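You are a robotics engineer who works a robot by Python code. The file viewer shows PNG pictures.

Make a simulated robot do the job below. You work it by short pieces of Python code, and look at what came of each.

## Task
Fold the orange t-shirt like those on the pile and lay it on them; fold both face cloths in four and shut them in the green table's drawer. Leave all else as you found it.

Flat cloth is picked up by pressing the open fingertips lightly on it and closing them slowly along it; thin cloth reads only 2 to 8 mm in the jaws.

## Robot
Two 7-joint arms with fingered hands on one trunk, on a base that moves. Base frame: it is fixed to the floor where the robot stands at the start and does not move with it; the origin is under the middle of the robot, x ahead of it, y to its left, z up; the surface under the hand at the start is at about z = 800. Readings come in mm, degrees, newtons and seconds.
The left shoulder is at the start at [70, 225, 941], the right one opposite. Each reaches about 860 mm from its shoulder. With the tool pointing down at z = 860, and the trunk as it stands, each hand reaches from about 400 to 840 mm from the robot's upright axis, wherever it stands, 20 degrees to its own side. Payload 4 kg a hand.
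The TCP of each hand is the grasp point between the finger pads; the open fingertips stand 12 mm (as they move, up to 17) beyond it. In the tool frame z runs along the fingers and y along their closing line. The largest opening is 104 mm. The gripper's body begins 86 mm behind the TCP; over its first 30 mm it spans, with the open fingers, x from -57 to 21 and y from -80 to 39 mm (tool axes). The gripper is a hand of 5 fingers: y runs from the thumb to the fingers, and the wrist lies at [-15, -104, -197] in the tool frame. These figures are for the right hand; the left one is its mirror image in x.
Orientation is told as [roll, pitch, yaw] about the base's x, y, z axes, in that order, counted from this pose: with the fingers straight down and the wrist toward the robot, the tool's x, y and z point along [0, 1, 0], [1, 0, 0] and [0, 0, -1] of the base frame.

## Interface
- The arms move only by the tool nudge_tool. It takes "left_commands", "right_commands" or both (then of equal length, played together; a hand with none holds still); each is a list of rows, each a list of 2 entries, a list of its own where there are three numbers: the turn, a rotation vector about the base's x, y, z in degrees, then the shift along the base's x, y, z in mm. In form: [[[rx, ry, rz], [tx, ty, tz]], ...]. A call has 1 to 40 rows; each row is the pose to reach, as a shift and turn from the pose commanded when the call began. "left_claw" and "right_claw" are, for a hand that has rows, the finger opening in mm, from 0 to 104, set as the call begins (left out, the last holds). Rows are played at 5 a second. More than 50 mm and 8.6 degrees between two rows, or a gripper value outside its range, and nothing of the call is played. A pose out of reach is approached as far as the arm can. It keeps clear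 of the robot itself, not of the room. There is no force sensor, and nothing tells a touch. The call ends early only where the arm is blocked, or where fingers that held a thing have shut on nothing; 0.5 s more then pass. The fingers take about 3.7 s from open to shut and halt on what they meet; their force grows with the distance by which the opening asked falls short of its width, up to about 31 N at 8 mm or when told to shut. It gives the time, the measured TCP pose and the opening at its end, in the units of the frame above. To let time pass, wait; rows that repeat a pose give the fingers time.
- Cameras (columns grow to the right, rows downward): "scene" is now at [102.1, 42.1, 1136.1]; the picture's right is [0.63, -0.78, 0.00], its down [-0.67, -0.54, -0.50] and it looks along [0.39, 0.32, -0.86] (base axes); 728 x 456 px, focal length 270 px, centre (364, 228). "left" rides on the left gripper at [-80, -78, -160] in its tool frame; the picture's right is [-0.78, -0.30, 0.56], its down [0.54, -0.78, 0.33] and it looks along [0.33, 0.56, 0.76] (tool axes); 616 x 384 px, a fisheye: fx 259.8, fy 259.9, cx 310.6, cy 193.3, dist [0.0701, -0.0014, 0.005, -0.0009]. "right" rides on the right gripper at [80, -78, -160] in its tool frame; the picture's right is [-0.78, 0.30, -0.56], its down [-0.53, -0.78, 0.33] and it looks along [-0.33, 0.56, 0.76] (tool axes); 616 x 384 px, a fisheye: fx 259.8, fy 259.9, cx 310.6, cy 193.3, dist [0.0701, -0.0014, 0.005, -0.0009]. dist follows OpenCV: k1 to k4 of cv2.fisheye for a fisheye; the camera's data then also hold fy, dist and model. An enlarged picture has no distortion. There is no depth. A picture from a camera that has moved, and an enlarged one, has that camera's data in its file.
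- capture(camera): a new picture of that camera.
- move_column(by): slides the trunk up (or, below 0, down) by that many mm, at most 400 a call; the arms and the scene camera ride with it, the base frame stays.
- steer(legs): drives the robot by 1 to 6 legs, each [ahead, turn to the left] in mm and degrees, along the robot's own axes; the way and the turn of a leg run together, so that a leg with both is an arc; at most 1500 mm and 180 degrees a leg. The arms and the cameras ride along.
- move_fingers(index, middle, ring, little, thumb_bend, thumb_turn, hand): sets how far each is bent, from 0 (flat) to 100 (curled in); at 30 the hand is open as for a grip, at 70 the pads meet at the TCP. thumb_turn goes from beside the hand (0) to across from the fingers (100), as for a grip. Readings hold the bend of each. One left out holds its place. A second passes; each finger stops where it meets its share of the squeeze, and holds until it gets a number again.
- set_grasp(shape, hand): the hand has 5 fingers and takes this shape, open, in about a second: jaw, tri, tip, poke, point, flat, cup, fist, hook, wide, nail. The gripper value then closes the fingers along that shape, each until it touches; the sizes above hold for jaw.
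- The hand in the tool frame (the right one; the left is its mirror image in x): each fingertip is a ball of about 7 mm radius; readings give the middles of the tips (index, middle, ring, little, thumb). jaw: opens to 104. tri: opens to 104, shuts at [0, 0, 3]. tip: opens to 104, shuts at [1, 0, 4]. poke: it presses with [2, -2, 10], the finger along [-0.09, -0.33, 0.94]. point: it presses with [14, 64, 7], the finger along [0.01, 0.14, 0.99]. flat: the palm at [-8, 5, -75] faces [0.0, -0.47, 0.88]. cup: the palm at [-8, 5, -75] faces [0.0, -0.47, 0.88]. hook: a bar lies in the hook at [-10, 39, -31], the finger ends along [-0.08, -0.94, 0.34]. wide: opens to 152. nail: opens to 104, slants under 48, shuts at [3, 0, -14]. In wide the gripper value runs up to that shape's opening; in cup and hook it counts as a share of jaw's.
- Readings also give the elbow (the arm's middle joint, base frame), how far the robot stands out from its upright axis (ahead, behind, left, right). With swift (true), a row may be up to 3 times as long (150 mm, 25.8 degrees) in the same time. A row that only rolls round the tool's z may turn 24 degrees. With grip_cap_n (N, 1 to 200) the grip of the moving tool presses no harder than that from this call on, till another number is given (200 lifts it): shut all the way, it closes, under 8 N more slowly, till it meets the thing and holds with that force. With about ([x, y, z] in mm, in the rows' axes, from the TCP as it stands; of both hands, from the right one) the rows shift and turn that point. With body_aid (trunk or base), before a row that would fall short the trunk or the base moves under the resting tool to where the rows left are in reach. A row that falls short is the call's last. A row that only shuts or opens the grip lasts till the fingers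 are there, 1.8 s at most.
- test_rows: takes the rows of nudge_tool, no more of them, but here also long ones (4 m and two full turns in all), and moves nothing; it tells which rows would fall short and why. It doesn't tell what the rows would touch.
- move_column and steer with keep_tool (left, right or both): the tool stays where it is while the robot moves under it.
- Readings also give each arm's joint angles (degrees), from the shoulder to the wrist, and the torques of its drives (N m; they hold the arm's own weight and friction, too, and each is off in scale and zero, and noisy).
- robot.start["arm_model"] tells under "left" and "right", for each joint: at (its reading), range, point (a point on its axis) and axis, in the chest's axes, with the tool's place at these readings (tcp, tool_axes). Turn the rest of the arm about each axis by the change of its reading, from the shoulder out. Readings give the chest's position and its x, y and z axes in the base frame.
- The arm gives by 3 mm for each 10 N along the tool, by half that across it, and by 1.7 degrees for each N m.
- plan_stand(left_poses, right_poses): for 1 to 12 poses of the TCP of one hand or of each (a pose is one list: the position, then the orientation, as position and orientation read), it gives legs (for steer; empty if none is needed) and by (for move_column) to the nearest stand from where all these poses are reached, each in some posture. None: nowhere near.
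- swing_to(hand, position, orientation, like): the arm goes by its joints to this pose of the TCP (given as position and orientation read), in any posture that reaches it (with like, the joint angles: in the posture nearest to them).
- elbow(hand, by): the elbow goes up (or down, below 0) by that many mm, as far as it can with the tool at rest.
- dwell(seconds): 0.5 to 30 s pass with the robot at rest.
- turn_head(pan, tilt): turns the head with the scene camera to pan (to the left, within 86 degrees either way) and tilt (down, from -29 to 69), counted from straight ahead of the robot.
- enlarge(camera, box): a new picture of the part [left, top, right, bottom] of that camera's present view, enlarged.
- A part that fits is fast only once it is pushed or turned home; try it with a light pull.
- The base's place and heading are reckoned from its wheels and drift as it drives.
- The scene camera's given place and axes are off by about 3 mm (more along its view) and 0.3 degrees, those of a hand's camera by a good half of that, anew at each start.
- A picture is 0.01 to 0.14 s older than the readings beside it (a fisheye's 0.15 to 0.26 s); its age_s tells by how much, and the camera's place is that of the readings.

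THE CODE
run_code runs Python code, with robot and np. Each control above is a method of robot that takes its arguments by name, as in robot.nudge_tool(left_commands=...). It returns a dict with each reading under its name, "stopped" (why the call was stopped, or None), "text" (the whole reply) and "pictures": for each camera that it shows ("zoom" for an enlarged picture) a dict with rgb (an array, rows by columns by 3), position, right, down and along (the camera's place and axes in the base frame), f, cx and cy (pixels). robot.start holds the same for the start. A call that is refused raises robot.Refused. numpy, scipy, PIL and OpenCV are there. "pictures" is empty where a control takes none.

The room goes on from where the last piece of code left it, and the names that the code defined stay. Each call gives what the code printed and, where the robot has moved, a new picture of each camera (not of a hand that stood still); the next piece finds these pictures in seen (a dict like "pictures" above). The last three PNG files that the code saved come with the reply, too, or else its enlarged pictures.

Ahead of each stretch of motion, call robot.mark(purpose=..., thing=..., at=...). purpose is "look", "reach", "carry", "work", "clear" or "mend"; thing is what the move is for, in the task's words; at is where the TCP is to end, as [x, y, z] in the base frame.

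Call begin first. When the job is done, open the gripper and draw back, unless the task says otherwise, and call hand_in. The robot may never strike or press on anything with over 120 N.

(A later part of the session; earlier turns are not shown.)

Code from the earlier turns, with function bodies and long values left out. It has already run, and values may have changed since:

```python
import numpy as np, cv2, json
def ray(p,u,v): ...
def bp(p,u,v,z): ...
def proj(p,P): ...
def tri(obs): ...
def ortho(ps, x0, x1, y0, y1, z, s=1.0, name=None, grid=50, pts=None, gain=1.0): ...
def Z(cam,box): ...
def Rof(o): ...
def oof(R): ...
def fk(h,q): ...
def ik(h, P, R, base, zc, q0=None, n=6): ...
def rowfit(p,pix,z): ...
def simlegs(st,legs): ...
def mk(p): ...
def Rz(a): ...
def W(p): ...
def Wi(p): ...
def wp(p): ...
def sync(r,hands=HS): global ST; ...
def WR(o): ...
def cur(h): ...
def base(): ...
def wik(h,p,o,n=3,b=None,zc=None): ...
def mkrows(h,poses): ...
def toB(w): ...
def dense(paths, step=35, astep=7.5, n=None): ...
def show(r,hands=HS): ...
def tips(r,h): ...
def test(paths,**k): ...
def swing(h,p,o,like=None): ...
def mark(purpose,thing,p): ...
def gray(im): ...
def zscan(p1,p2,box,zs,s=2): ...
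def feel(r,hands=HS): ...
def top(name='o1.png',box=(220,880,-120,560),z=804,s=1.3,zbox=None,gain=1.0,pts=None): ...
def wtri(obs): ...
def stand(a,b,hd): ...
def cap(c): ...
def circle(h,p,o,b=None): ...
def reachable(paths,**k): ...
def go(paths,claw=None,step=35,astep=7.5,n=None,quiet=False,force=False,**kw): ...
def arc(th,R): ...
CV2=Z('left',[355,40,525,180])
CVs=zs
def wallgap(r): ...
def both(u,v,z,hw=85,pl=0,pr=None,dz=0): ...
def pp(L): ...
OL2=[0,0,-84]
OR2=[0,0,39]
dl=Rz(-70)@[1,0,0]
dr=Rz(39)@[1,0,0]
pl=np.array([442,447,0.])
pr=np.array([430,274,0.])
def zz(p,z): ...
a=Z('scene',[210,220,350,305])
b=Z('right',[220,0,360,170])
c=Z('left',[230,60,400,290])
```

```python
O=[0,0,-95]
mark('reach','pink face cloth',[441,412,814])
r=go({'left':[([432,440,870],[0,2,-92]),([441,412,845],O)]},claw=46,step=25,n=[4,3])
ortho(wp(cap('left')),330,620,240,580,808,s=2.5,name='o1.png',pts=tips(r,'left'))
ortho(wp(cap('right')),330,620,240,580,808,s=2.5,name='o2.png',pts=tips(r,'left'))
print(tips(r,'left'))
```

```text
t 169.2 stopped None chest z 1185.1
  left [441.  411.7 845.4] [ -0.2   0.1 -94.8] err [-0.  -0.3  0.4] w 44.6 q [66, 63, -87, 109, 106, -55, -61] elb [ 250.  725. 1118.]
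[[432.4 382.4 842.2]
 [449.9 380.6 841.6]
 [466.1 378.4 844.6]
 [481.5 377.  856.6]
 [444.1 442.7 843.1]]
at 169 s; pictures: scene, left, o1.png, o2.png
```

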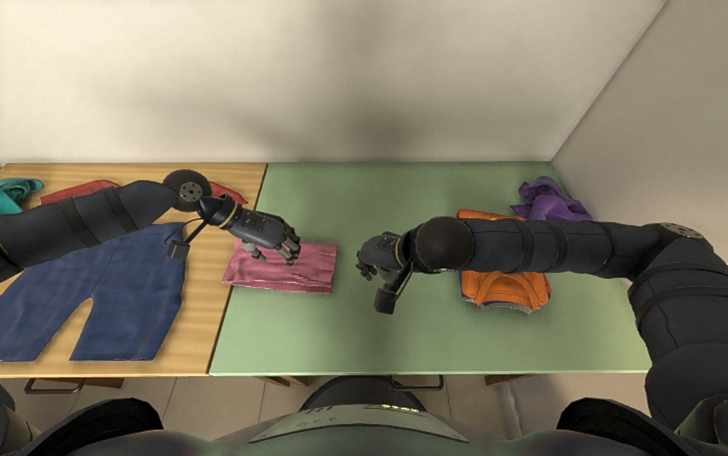

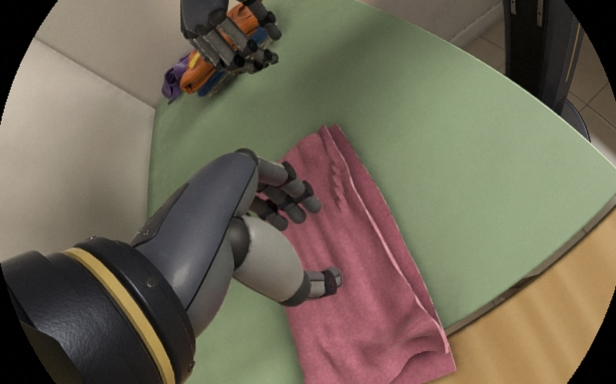

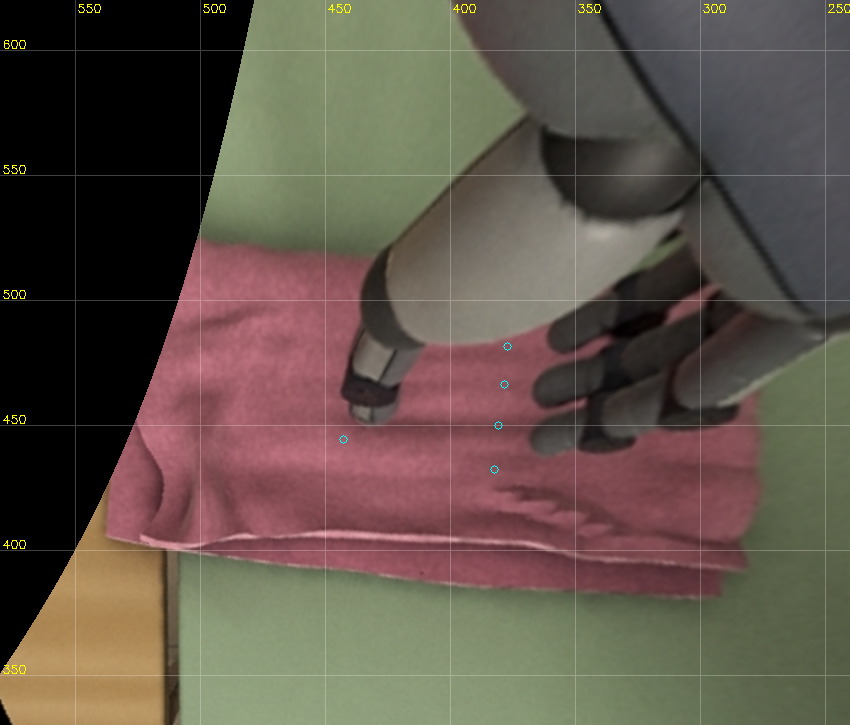

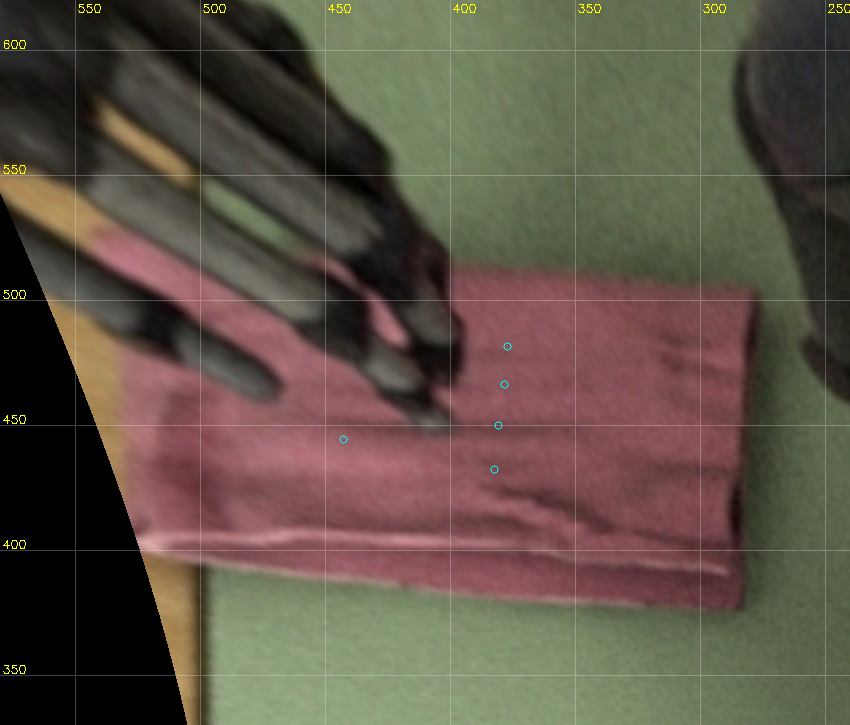

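```python
p=np.array([442,409,815.])
r=go({'left':[(p+[0,0,12],O),(p,O)]},step=[12,5],quiet=True);feel(r,['left'])
mark('work','pink face cloth',[442,409,950])
r=go({'left':[(p,O)]},claw=0,n=9,quiet=True);feel(r,['left'])
r=go({'left':[(p+[0,0,35],O),(p+[0,0,135],O)]},step=[12,20])
a=Z('scene',[200,170,360,305]);b=Z('right',[160,0,360,150]);c=Z('left',[230,130,430,384])
```

```text
left cmd z 815.0 z 817.3 o [-0.1, 0.0, -81.6] w 45.0 tq [10.19, 2.91, 6.89, 1.12, 0.06, 0.52, 0.12] tipz [814.1, 813.6, 816.7, 828.6, 814.9]
left cmd z 815.0 z 817.8 o [0.1, -0.1, -81.5] w 1.4 tq [9.66, 4.2, 5.33, 1.13, -0.09, 0.02, 0.21] tipz [813.6, 813.3, 816.8, 830.5, 816.0]
t 176.8 stopped None chest z 1184.5
  left [441.9 409.1 950.4] [ -0.1   0.  -94.8] err [-0.1  0.1  0.4] w 1.1 q [78, 65, -82, 115, 113, -64, -53] elb [ 247.  732. 1155.]
at 177 s; pictures: scene, left, 257_zoom.png, 258_zoom.png, 259_zoom.png
```

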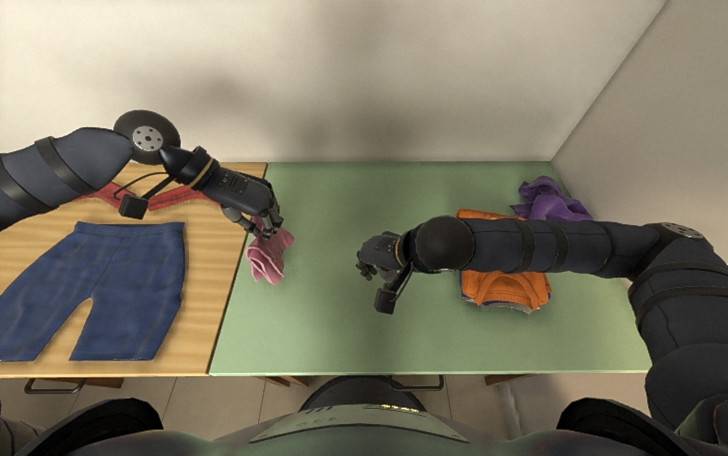

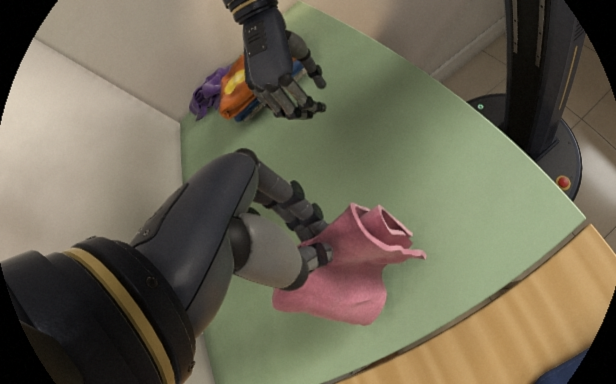

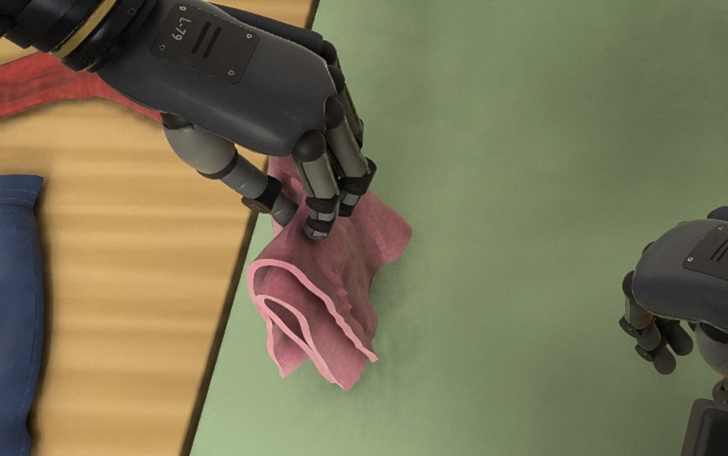

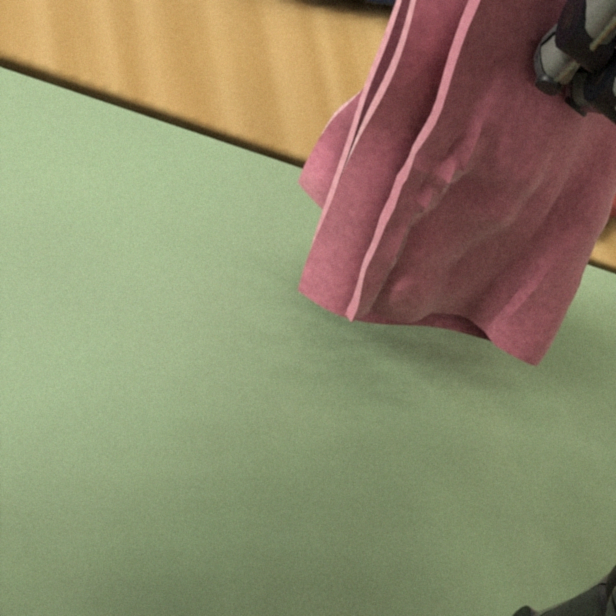

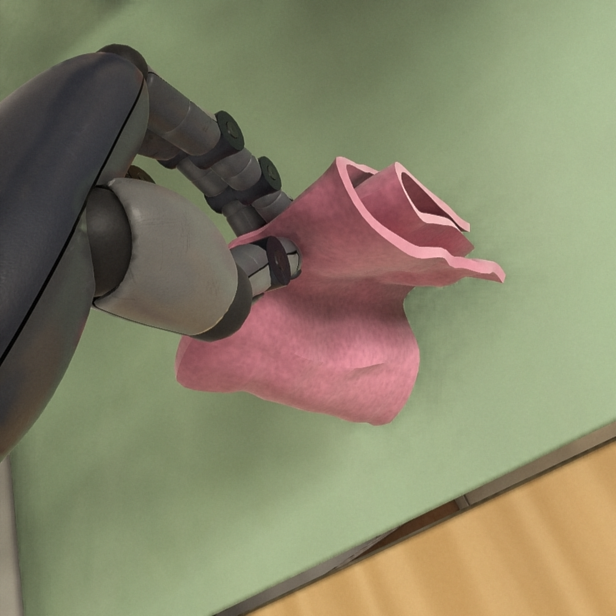

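```python
mark('carry','pink face cloth',[320,345,826])
pth={'left':[([380,480,958],[0,22,-92]),([330,505,945],[0,38,-90]),([322,470,922],[0,42,-90]),([320,420,895],[0,44,-90]),([320,375,862],[0,44,-90]),([320,347,830],[0,44,-90])]}
r=go(pth,step=[25,22,14,14,14,12])
a=Z('scene',[200,240,360,370]);b=Z('right',[120,0,320,170]);c=Z('left',[200,130,430,384])
```

```text
t 182.5 stopped None chest z 1184.8
  left [320.  345.8 829.7] [  0.   44.  -90.1] err [ 0.  -1.2 -0.3] w 0.0 q [71, 30, -101, 128, 65, -91, 10] elb [ 372.  590. 1083.]
at 183 s; pictures: scene, left, 263_zoom.png, 264_zoom.png, 265_zoom.png
```

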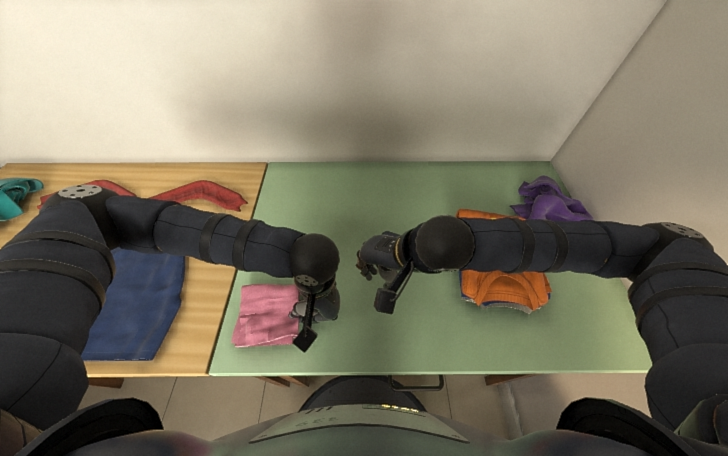

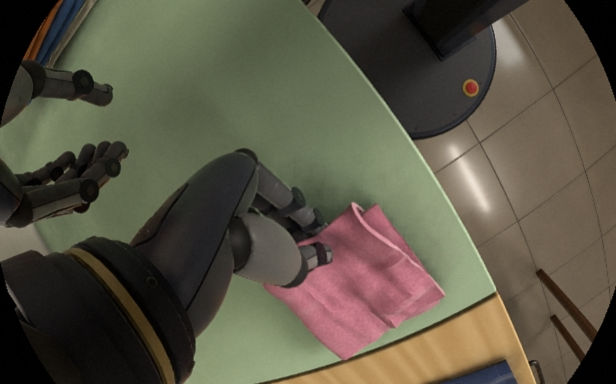

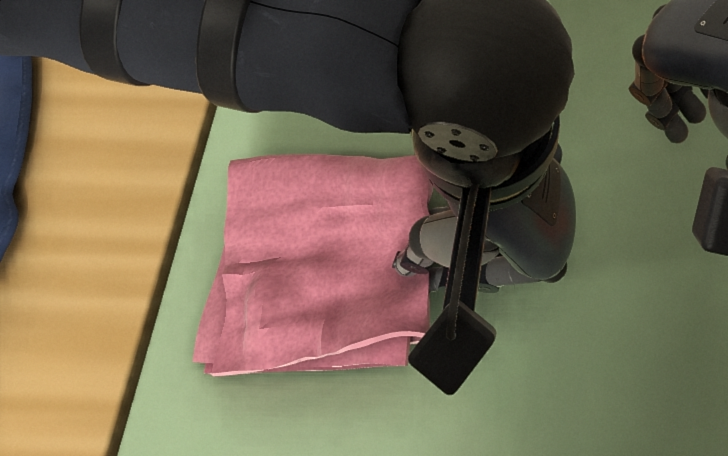

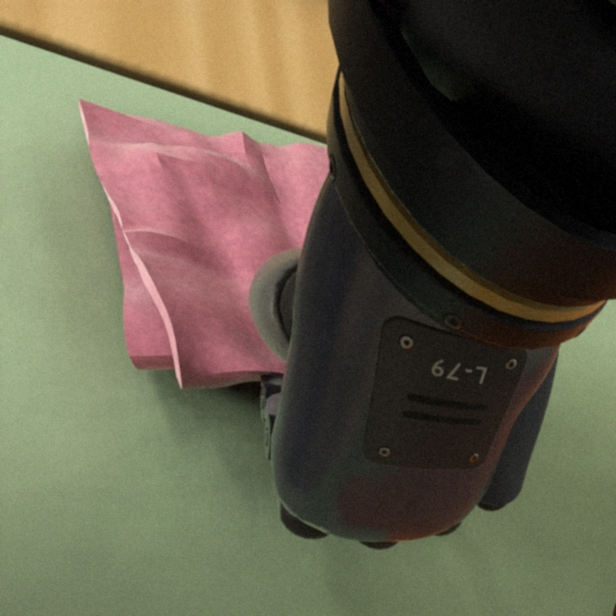

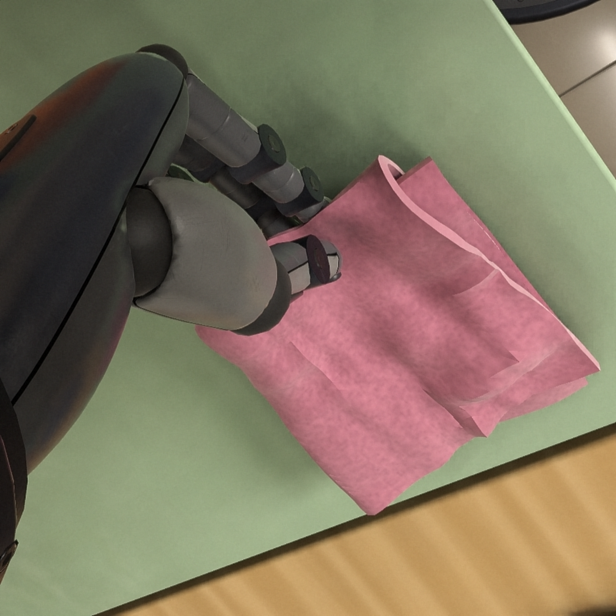

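```python
for nme,p1,p2 in [('V1',(73,492),(136,322)),('V2',(515,285),(569,324)),('V3',(35,326),(157,154)),('V4',(50,362),(166,191)),('kink',(188,504),(243,370)),('hump',(130,355),(246,215))]:
    print(nme,wtri([(CV2,*p1),(CVs,*p2)]))
ortho(wp(CV2),500,780,-400,-140,806,s=3,name='o1.png',gain=1.7)
zs=Z('scene',[495,165,605,245]);ortho(wp(zs),500,780,-400,-140,806,s=3,name='o2.png',gain=1.7)
```

```text
V1 ([634.2, -188.5, 805.5], [0.5, 0.5])
V2 ([532.8, -362.5, 804.7], [1.2, 1.2])
V3 ([729.5, -261.0, 806.2], [0.5, 0.5])
V4 ([694.0, -242.1, 816.9], [0.5, 0.5])
kink ([578.7, -212.2, 810.2], [0.6, 0.6])
hump ([649.1, -259.3, 827.2], [1.1, 1.1])
at 183 s; pictures: o1.png, o2.png
```

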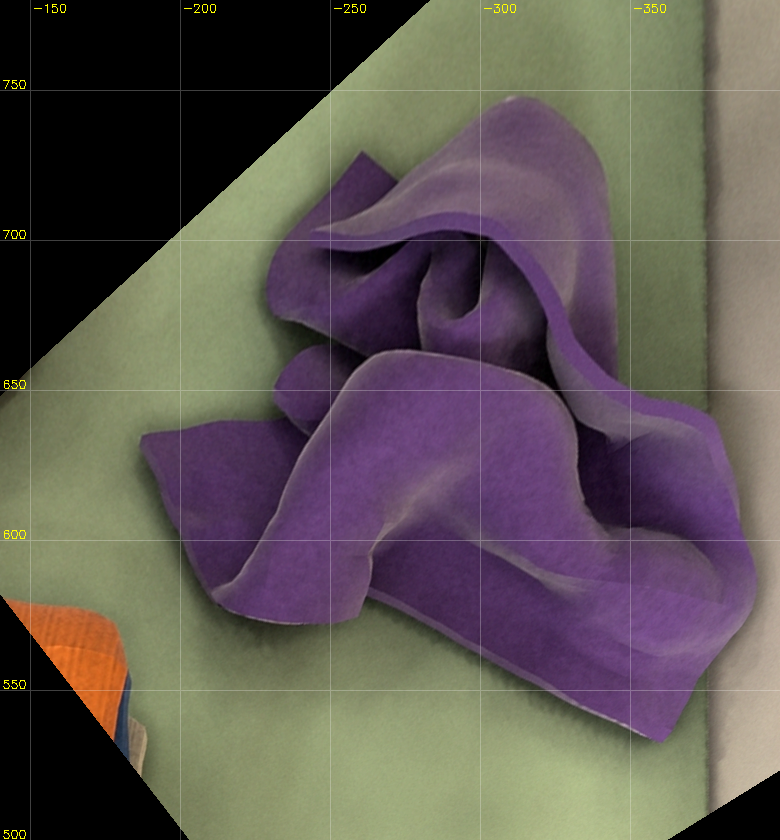

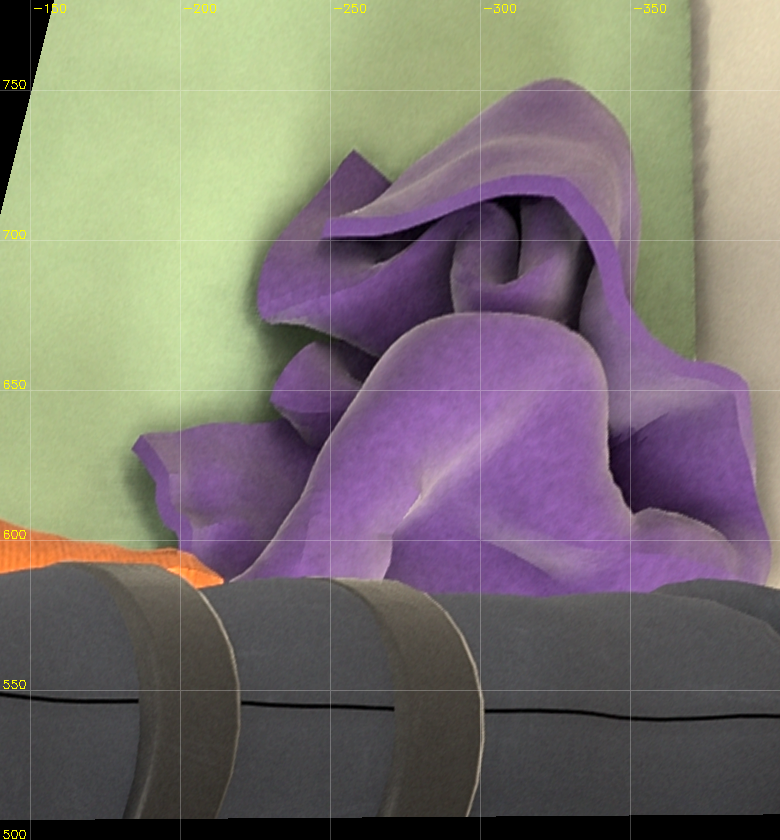

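```python
o=[0,44,-90]
mark('clear','pink face cloth',[400,330,930])
r=go({'left':[([320,346,825],o)]},step=6,quiet=True)
r=go({'left':[([320,345,828],o),([320,318,845],o),([400,330,915],[0,20,-75]),([520,380,965],[0,0,-45])],
      'right':[([385,170,890],[0,4,46]),([400,140,915],[0,-4,35]),([450,80,950],[0,-15,15]),([480,40,960],[0,-20,5])]},claw=23,n=[4,2,3,3],step=40);print(wallgap(r))
if Wi(r['right_elbow'])[2]>960:
    r=robot.elbow(hand='right',by=float(920-r['right_elbow'][2]));sync(r,['right']);show(r,['right'])
print('elbow radius',np.linalg.norm(np.array(r['right_elbow'][:2])-r['chest position'][:2]))
zs=top('o1.png',box=(220,520,250,560),z=812,s=2.5)
```

```text
right hand would fall short: row 7, 8, 9, 10, 11, 12, 13, 14, 15 (row 7: joint 4 at its end (1 is at the shoulder); short by 11.0 mm and 3.0 degrees; the last pose is in reach with the trunk moved by 50.0 mm; with body_aid the robot looks for a place from which the rows are in reach)
left fingertips at the last pose, as now bent (base frame): [[420.0, 481.0, 960.0], [430.0, 496.0, 960.0], [434.0, 512.0, 965.0], [444.0, 524.0, 977.0], [410.0, 494.0, 962.0]]
right fingertips at the last pose, as now bent (base frame): [[475.0, 160.0, 963.0], [480.0, 145.0, 963.0], [485.0, 129.0, 967.0], [488.0, 114.0, 979.0], [440.0, 142.0, 950.0]]
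Traceback (most recent call last):
  File "code70", line 5, in <module>
    r=go({'left':[([320,345,828],o),([320,318,845],o),([400,330,915],[0,20,-75]),([520,380,965],[0,0,-45])],
  File "code39", line 12, in go
    if not ok: print(txt[:900]);raise RuntimeError('not in reach; nothing moved')
                                ^^^^^^^^^^^^^^^^^^^^^^^^^^^^^^^^^^^^^^^^^^^^^^^^^
RuntimeError: not in reach; nothing moved
at 183 s; pictures: scene, left
```

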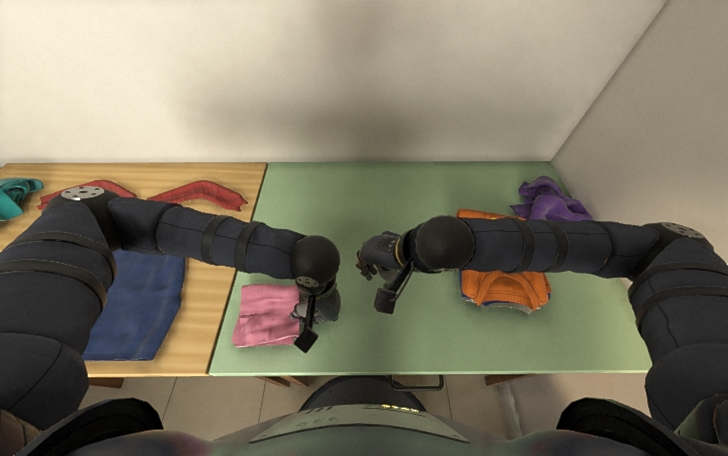

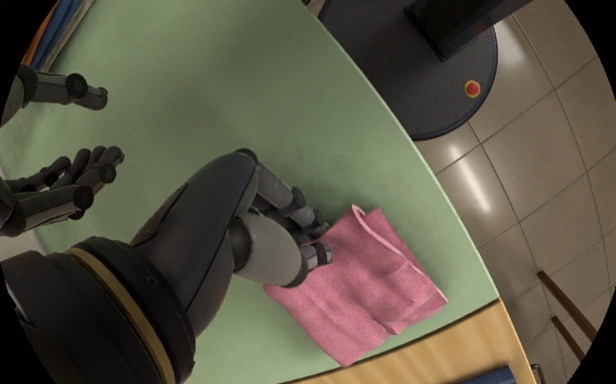

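```python
r=go({'left':[([320,345,828],o),([320,318,845],o),([400,330,915],[0,20,-75]),([540,380,965],[0,0,-45])],
      'right':[([405,175,890],[0,4,46]),([440,155,915],[0,-2,35]),([500,100,945],[0,-12,15]),([525,45,950],[0,-17,5])]},claw=23,n=[4,2,3,3],step=40);print(wallgap(r))
if Wi(r['right_elbow'])[2]>960:
    r=robot.elbow(hand='right',by=float(915-r['right_elbow'][2]));sync(r,['right']);show(r,['right'])
print('elbow radius',np.linalg.norm(np.array(r['right_elbow'][:2])-r['chest position'][:2]))
zs=top('o1.png',box=(220,520,250,560),z=812,s=2.5)
```

```text
t 186.7 stopped None chest z 1184.2
  left [539.9 379.5 965.2] [ -0.1   0.2 -45.2] err [-0.1 -0.5  0.2] w 25.6 q [72, 57, -72, 114, 76, -60, 12] elb [ 285.  706. 1131.]
  right [525.3  44.7 949.8] [  0.2 -16.9   4.9] err [ 0.3 -0.3 -0.2] w 22.7 q [56, 57, -69, 135, 20, -77, 72] elb [ 265. -276. 1080.]
104.0
t 188.5 stopped None chest z 1184.9
  right [524.7  44.9 949.3] [  0.2 -16.8   5. ] err [0. 0. 0.] w 22.7 q [19, 32, -25, 135, 12, -88, 36] elb [ 210. -176.  921.]
elbow radius 431.02919854691976
at 188 s; pictures: scene, right, left, o1.png
```

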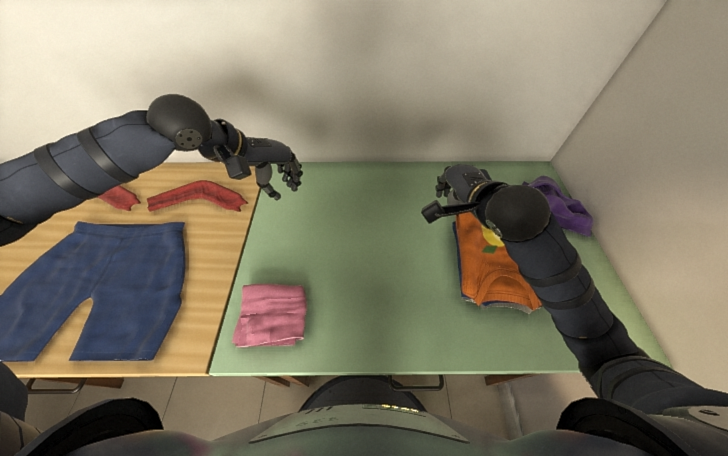

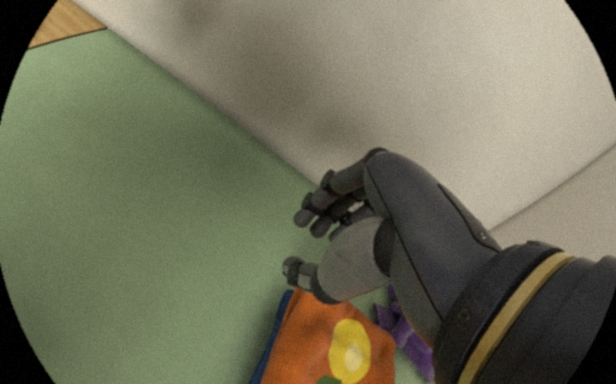

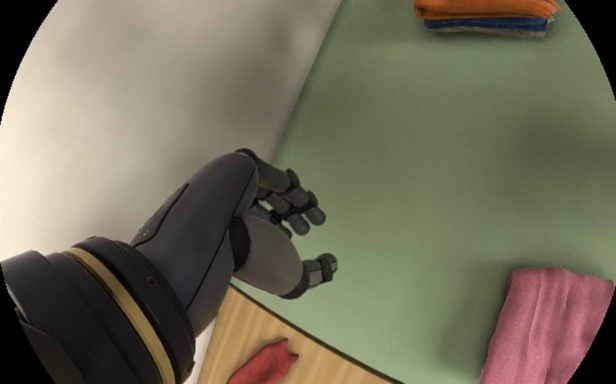

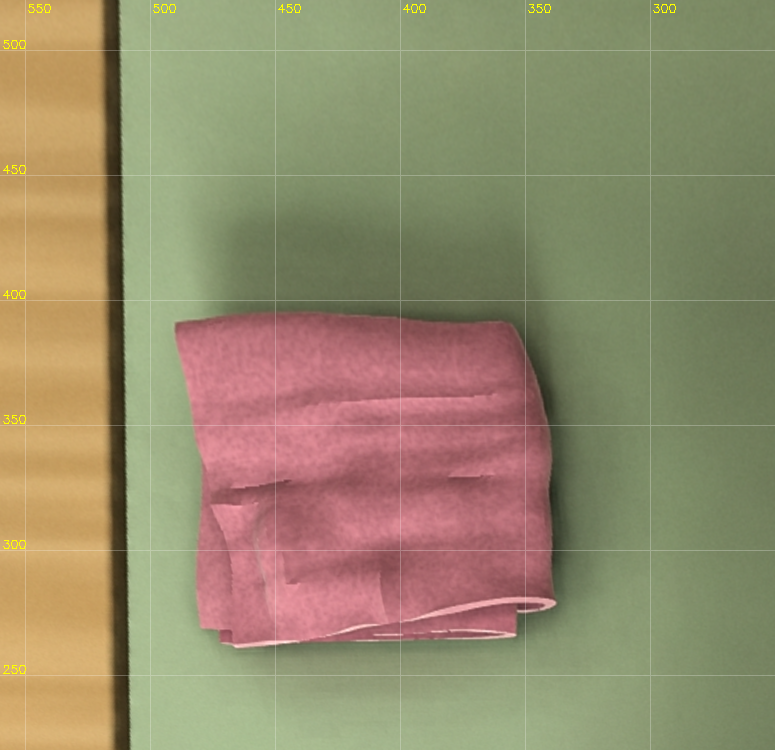

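```python
mark('reach','purple face cloth',[626,-207,812])
r=robot.steer(legs=[[35,-35]]);sync(r);show(r);print(wallgap(r),Wi(r['chest position']))
O=[0,0,-80]
r=go({'left':[([615,-150,935],O),([626,-203,885],O),([626,-205,850],O)]},claw=23,step=[40,30,15])
p=cap('left')
ortho(wp(p),540,760,-340,-120,806,s=3.5,name='o1.png',pts=tips(r,'left'),gain=1.6)
ortho(wp(cap('right')),540,760,-340,-120,806,s=3.5,name='o2.png',pts=tips(r,'left'),gain=1.6)
```

```text
t 190.9 stopped None chest z 1184.9
  left [574.3  42.4 965.1] [  0.    0.2 -80.5] err [0. 0. 0.] w 25.6 q [72, 56, -72, 114, 76, -60, 11] elb [ 555.  456. 1131.]
  right [ 368.8 -221.8  949.4] [  0.3 -16.9 -30.3] err [0. 0. 0.] w 22.7 q [19, 32, -25, 135, 12, -88, 36] elb [ -15. -220.  922.]
160.0 [  60.21352428  203.73303977 1184.9       ]
t 193.5 stopped None chest z 1185.5
  left [ 626.1 -204.2  850.2] [  0.1   0.2 -80.1] err [0.1 0.8 0.2] w 25.6 q [70, 8, -75, 48, 73, -49, -9] elb [ 517.  191. 1079.]
at 193 s; pictures: scene, right, left, o1.png, o2.png
```

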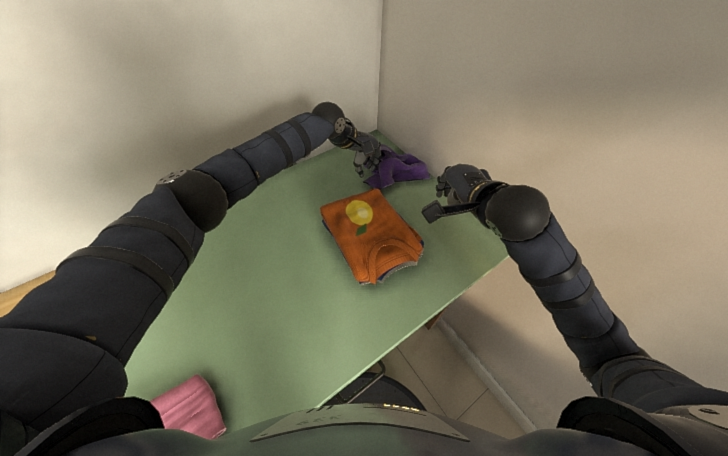

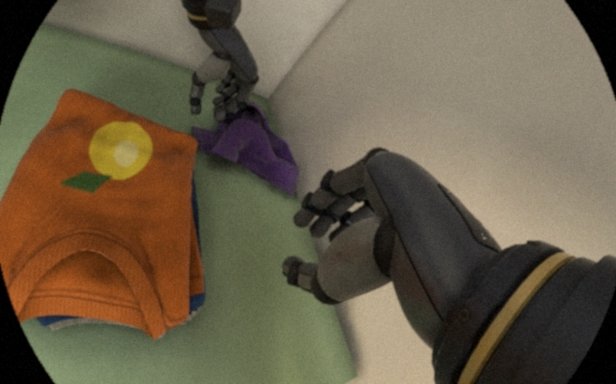

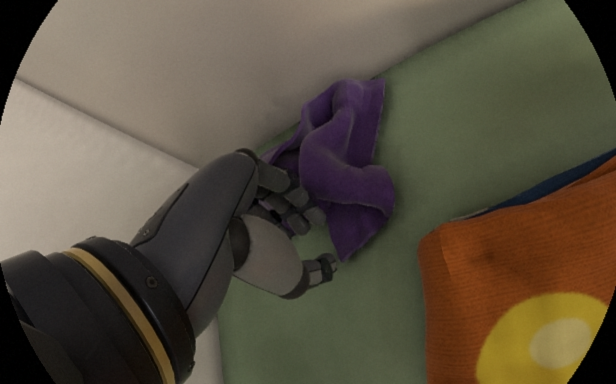

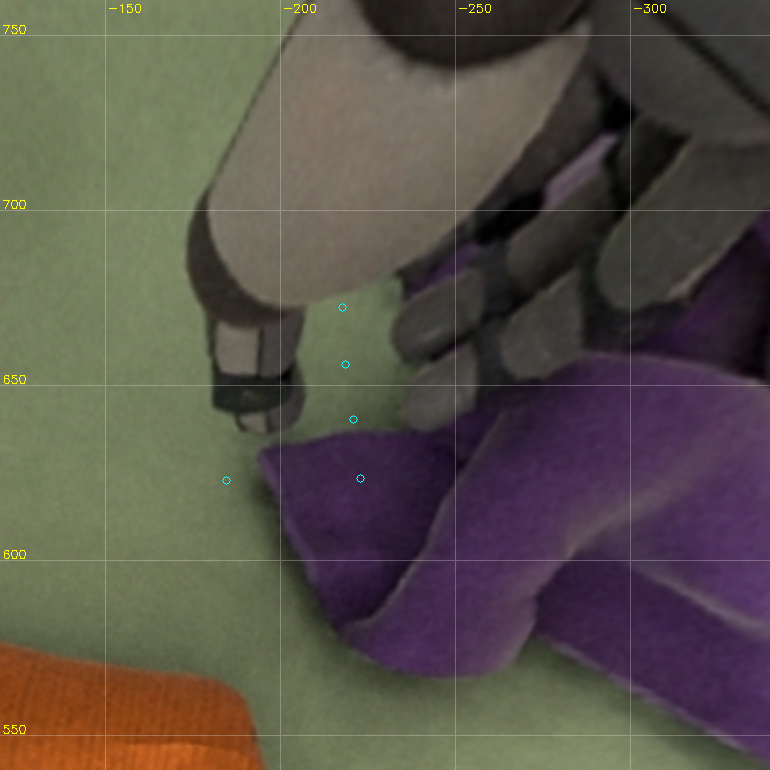

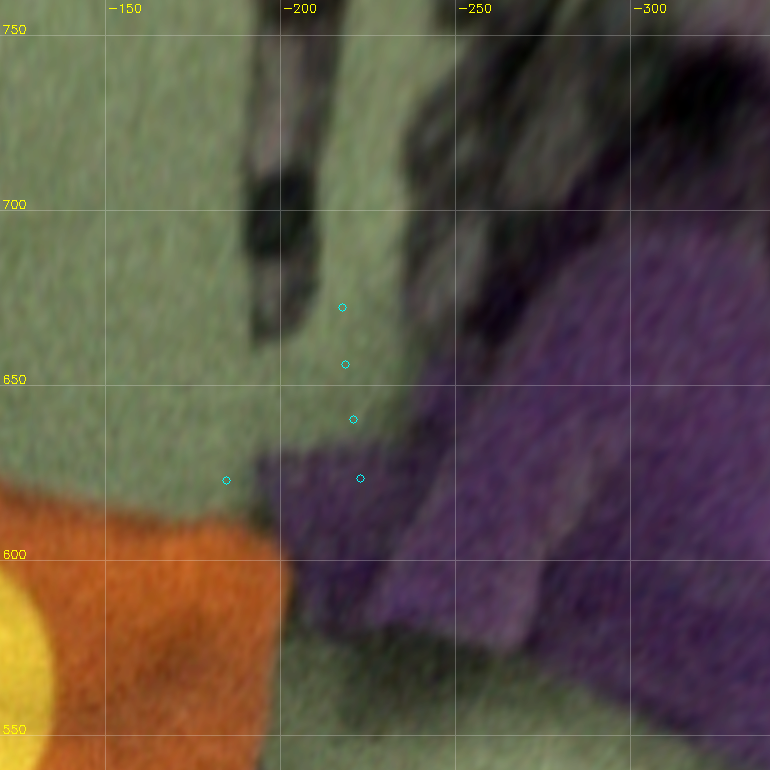

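```python
O=[0,0,-82];p=np.array([620,-217,812.]);d=Rz(-82)@[1,0,0]
r=go({'left':[(p+[0,0,14],O),(p,O)]},step=[15,5],quiet=True);feel(r,['left'])
r=go({'left':[(p+4*d,O)]*2},claw=0,n=[4,3],quiet=True);feel(r,['left'])
mark('carry','purple face cloth',[650,-120,890])
r=go({'left':[([626,-212,840],O),([650,-150,885],O)]},step=16)
a=Z('left',[220,60,440,300]);b=Z('scene',[320,110,450,210])
```

```text
left cmd z 812.0 z 813.8 o [-0.2, -0.2, -68.8] w 24.5 tq [18.34, -1.49, 4.83, 2.14, -0.05, 0.52, 0.17] tipz [811.0, 810.4, 813.6, 825.6, 812.0]
left cmd z 812.0 z 814.6 o [-0.3, -0.2, -68.8] w 2.9 tq [18.12, -0.49, 4.32, 1.85, -0.28, 0.42, 0.14] tipz [811.0, 812.0, 814.4, 826.7, 815.4]
t 199.2 stopped None chest z 1184.2
  left [ 649.6 -149.4  885.6] [ -0.2  -0.2 -82. ] err [-0.4  0.6  0.6] w 0.4 q [72, 19, -74, 61, 76, -53, -10] elb [ 547.  250. 1090.]
at 199 s; pictures: scene, left, 290_zoom.png, 291_zoom.png
```

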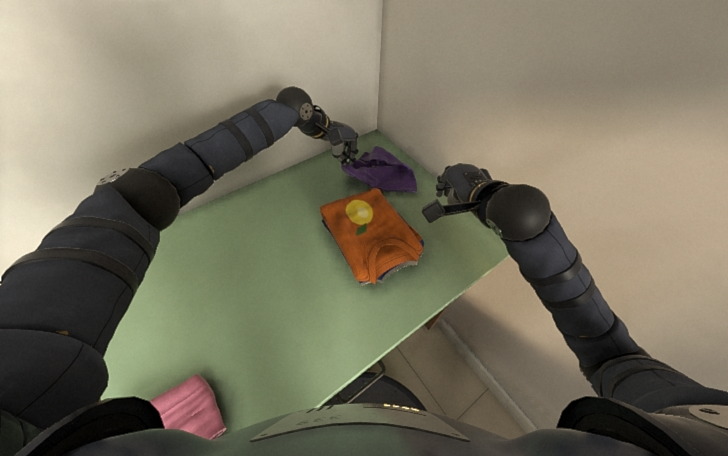

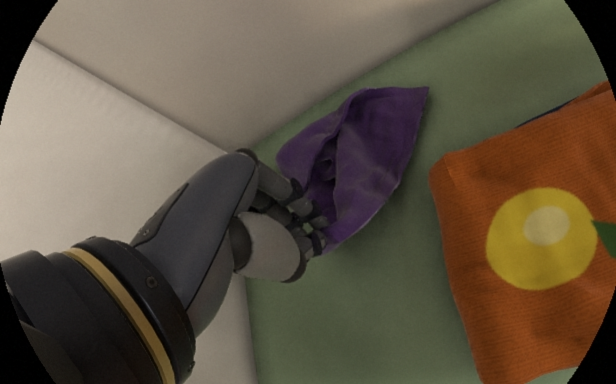

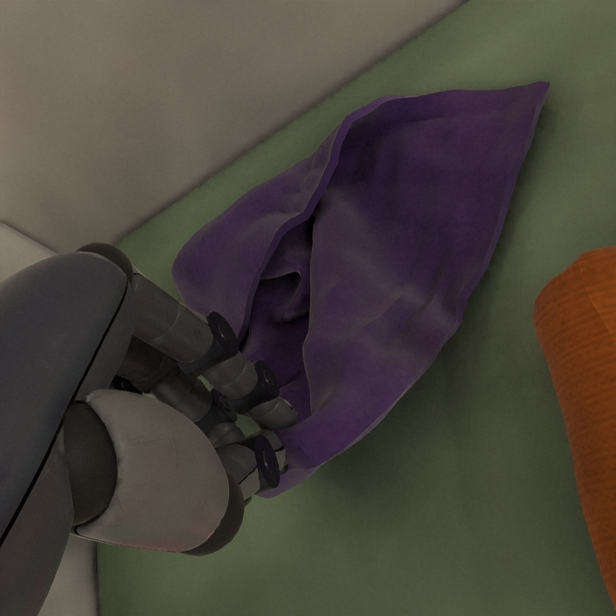

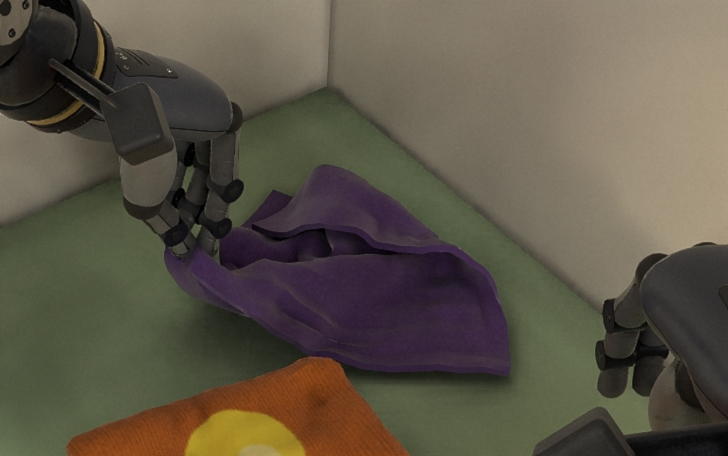

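```python
mark('carry','purple face cloth',[660,390,880])
r=robot.steer(legs=[[-35,35]]);sync(r);show(r);print(wallgap(r),Wi(r['chest position']))
r=go({'left':[([690,330,885],[0,0,-47]),([650,385,880],[0,0,-47])]},step=22)
zs=top('o1.png',box=(400,850,-60,480),z=806,s=1.8,gain=1.4)
```

```text
t 201.6 stopped None chest z 1184.2
  left [713.  270.1 884.4] [ -0.1   0.2 -46.4] err [0. 0. 0.] w 0.4 q [72, 19, -74, 61, 76, -54, -10] elb [ 398.  534. 1090.]
  right [527.   48.1 948.6] [  0.2 -16.9   5.4] err [0. 0. 0.] w 22.7 q [19, 32, -25, 135, 12, -88, 36] elb [ 214. -174.  921.]
206.0 [  28.0949854   213.93693415 1184.2       ]
t 203.4 stopped None chest z 1183.8
  left [649.4 385.6 879.8] [  0.1   0.1 -46.8] err [-0.6  0.6 -0.2] w 0.4 q [66, 41, -72, 83, 79, -53, -11] elb [ 334.  647. 1085.]
at 204 s; pictures: scene, right, left, o1.png
```

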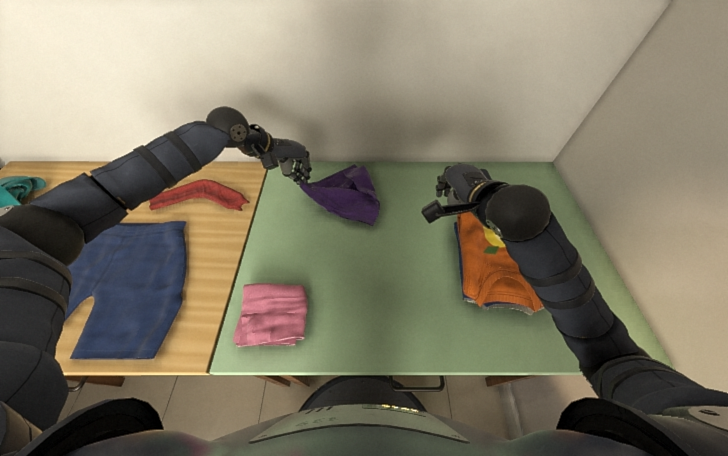

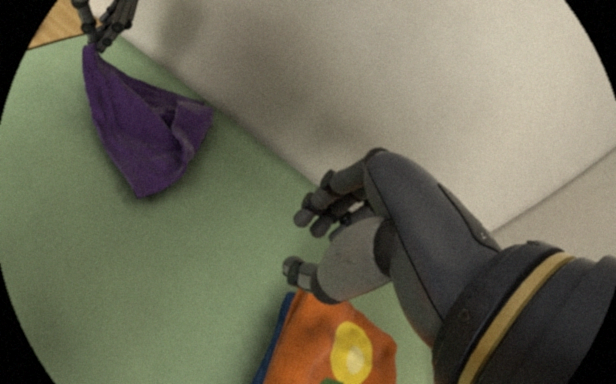

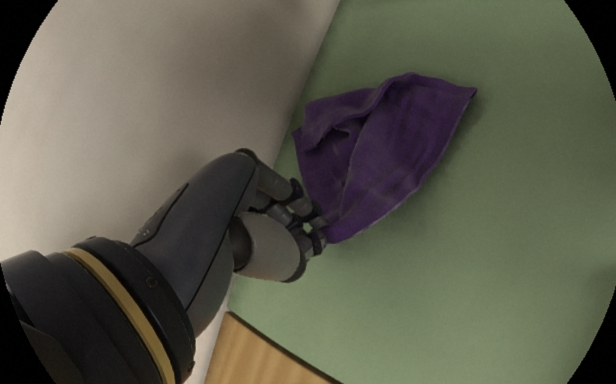

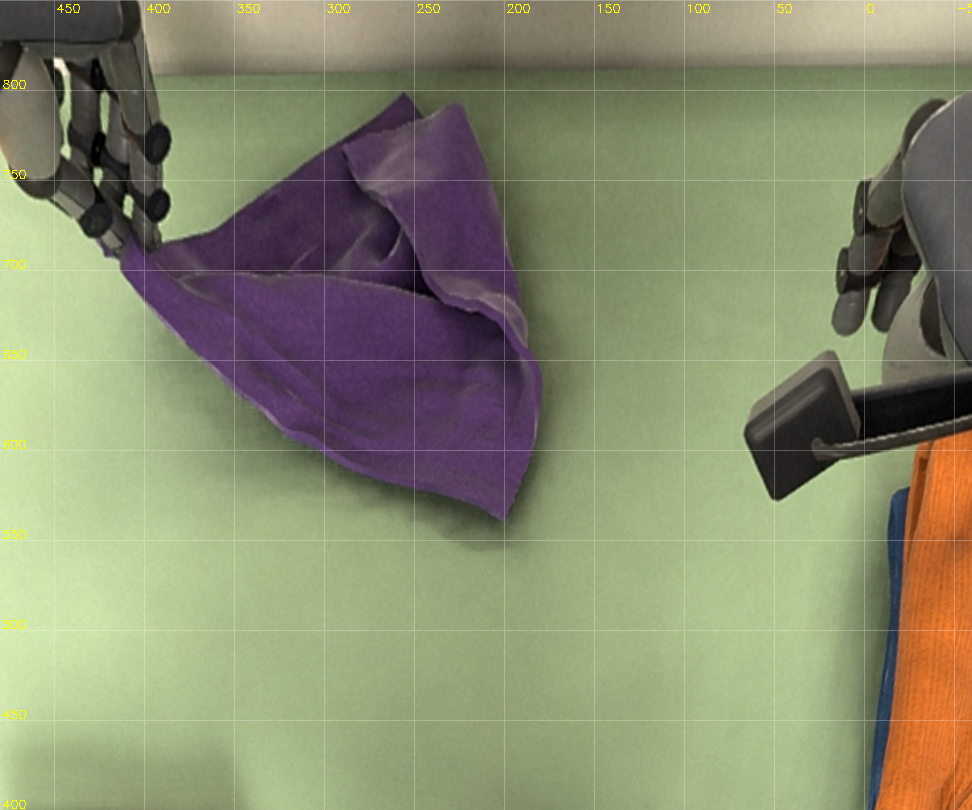

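```python
O=[0,0,30]
mark('reach','purple face cloth',[588,211,812])
r=go({'right':[([570,160,915],[0,-5,22]),([588,211,848],O)]},claw=30,step=32)
p=cap('right')
ortho(wp(p),500,700,120,330,806,s=3.5,name='o1.png',pts=tips(r,'right'),gain=1.4)
ortho(wp(cap('left')),500,700,120,330,806,s=3.5,name='o2.png',pts=tips(r,'right'),gain=1.4)
```

```text
t 205.4 stopped None chest z 1183.9
  right [587.5 211.8 848. ] [-0.1  0.4 29.9] err [-0.5  0.8  0. ] w 29.9 q [36, 12, -42, 97, 24, -80, 17] elb [307. -62. 931.]
at 205 s; pictures: scene, right, o1.png, o2.png
```

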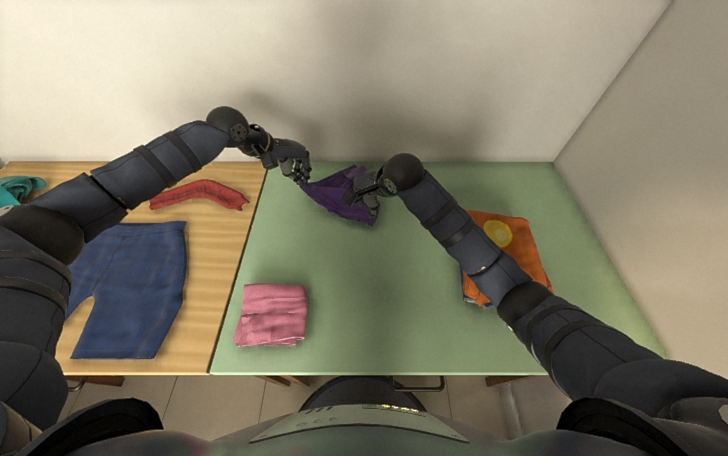

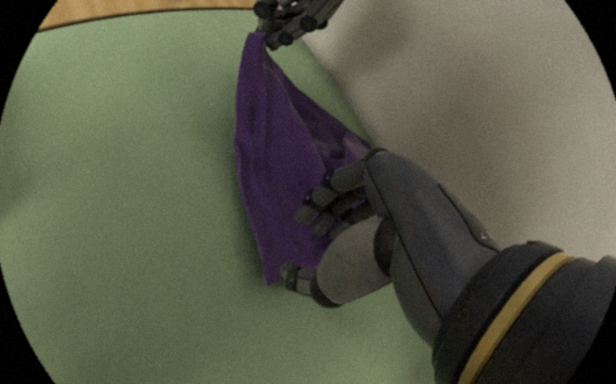

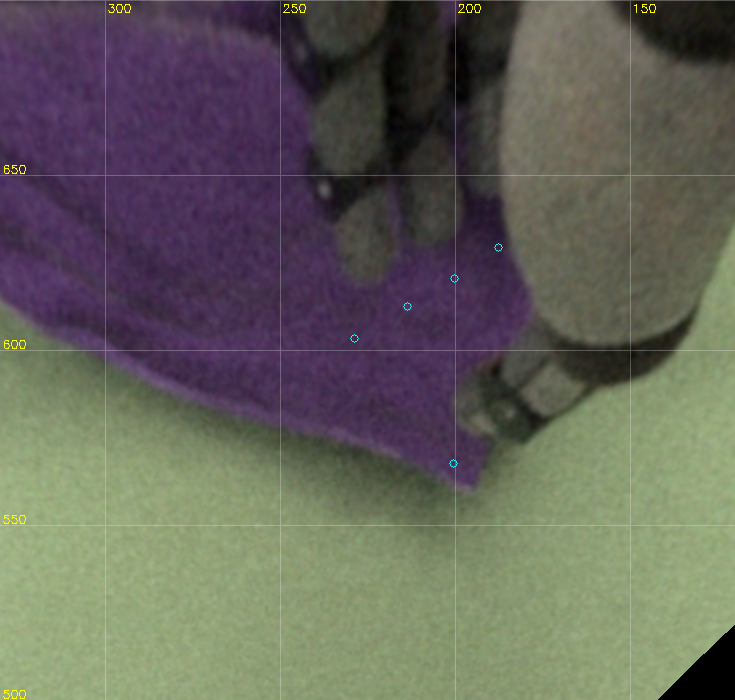

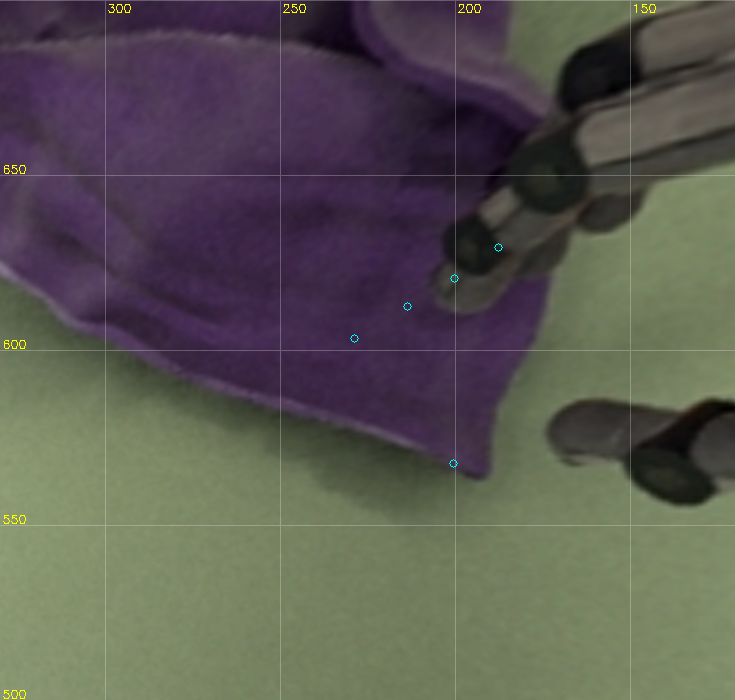

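```python
r=robot.elbow(hand='right',by=70);sync(r,['right'])
p=np.array([589,211,812.]);d=Rz(30)@[1,0,0]
r=go({'right':[(p+[0,0,14],O),(p,O)]},step=[15,5]);feel(r,['right'])
r=go({'right':[(p+9*d,O)]*2},claw=0,n=[5,3],quiet=True);feel(r,['right'])
mark('work','purple face cloth',[470,100,1075])
OLc=[0,0,-30];ORc=[0,0,42]
r=go({'left':[([640,385,890],[0,0,-45]),([590,360,960],[0,0,-40]),([530,325,1030],[0,0,-34]),([480,298,1075],OLc)],
      'right':[([592,212,860],[0,0,31]),([560,180,955],[0,0,35]),([515,140,1030],[0,0,39]),([480,110,1075],ORc)]},step=24)
a=Z('scene',[270,110,500,330]);b=Z('right',[100,0,420,384]);c=Z('left',[220,0,540,384])
```

```text
t 207.8 stopped None chest z 1185.0
  right [589.4 211.9 814.8] [ 0.3 -0.3 30.3] err [0.4 0.9 2.8] w 30.2 q [48, 22, -64, 93, 33, -65, 33] elb [ 340. -116.  983.]
right cmd z 812.0 z 814.8 o [0.3, -0.3, 43.5] w 30.2 tq [11.54, 0.45, 3.52, 3.68, 0.0, 0.34, -0.13] tipz [811.2, 811.2, 814.8, 826.6, 812.0]
right cmd z 812.0 z 814.7 o [0.3, -0.2, 43.5] w 0.0 tq [12.43, 0.32, 3.86, 3.5, -0.12, 0.46, -0.16] tipz [810.3, 811.3, 815.7, 826.1, 812.5]
t 214.0 stopped None chest z 1184.5
  left [ 479.3  298.4 1075. ] [  0.1   0.1 -30. ] err [-0.7  0.4  0. ] w 0.4 q [85, 42, -66, 127, 70, -86, 50] elb [ 348.  652. 1169.]
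  right [ 480.1  110.3 1075.2] [-0.  -0.3 42. ] err [0.1 0.3 0.2] w 0.0 q [66, 42, -43, 126, 72, -93, 30] elb [ 341. -218. 1096.]
at 214 s; pictures: scene, right, left, 311_zoom.png, 312_zoom.png, 313_zoom.png
```

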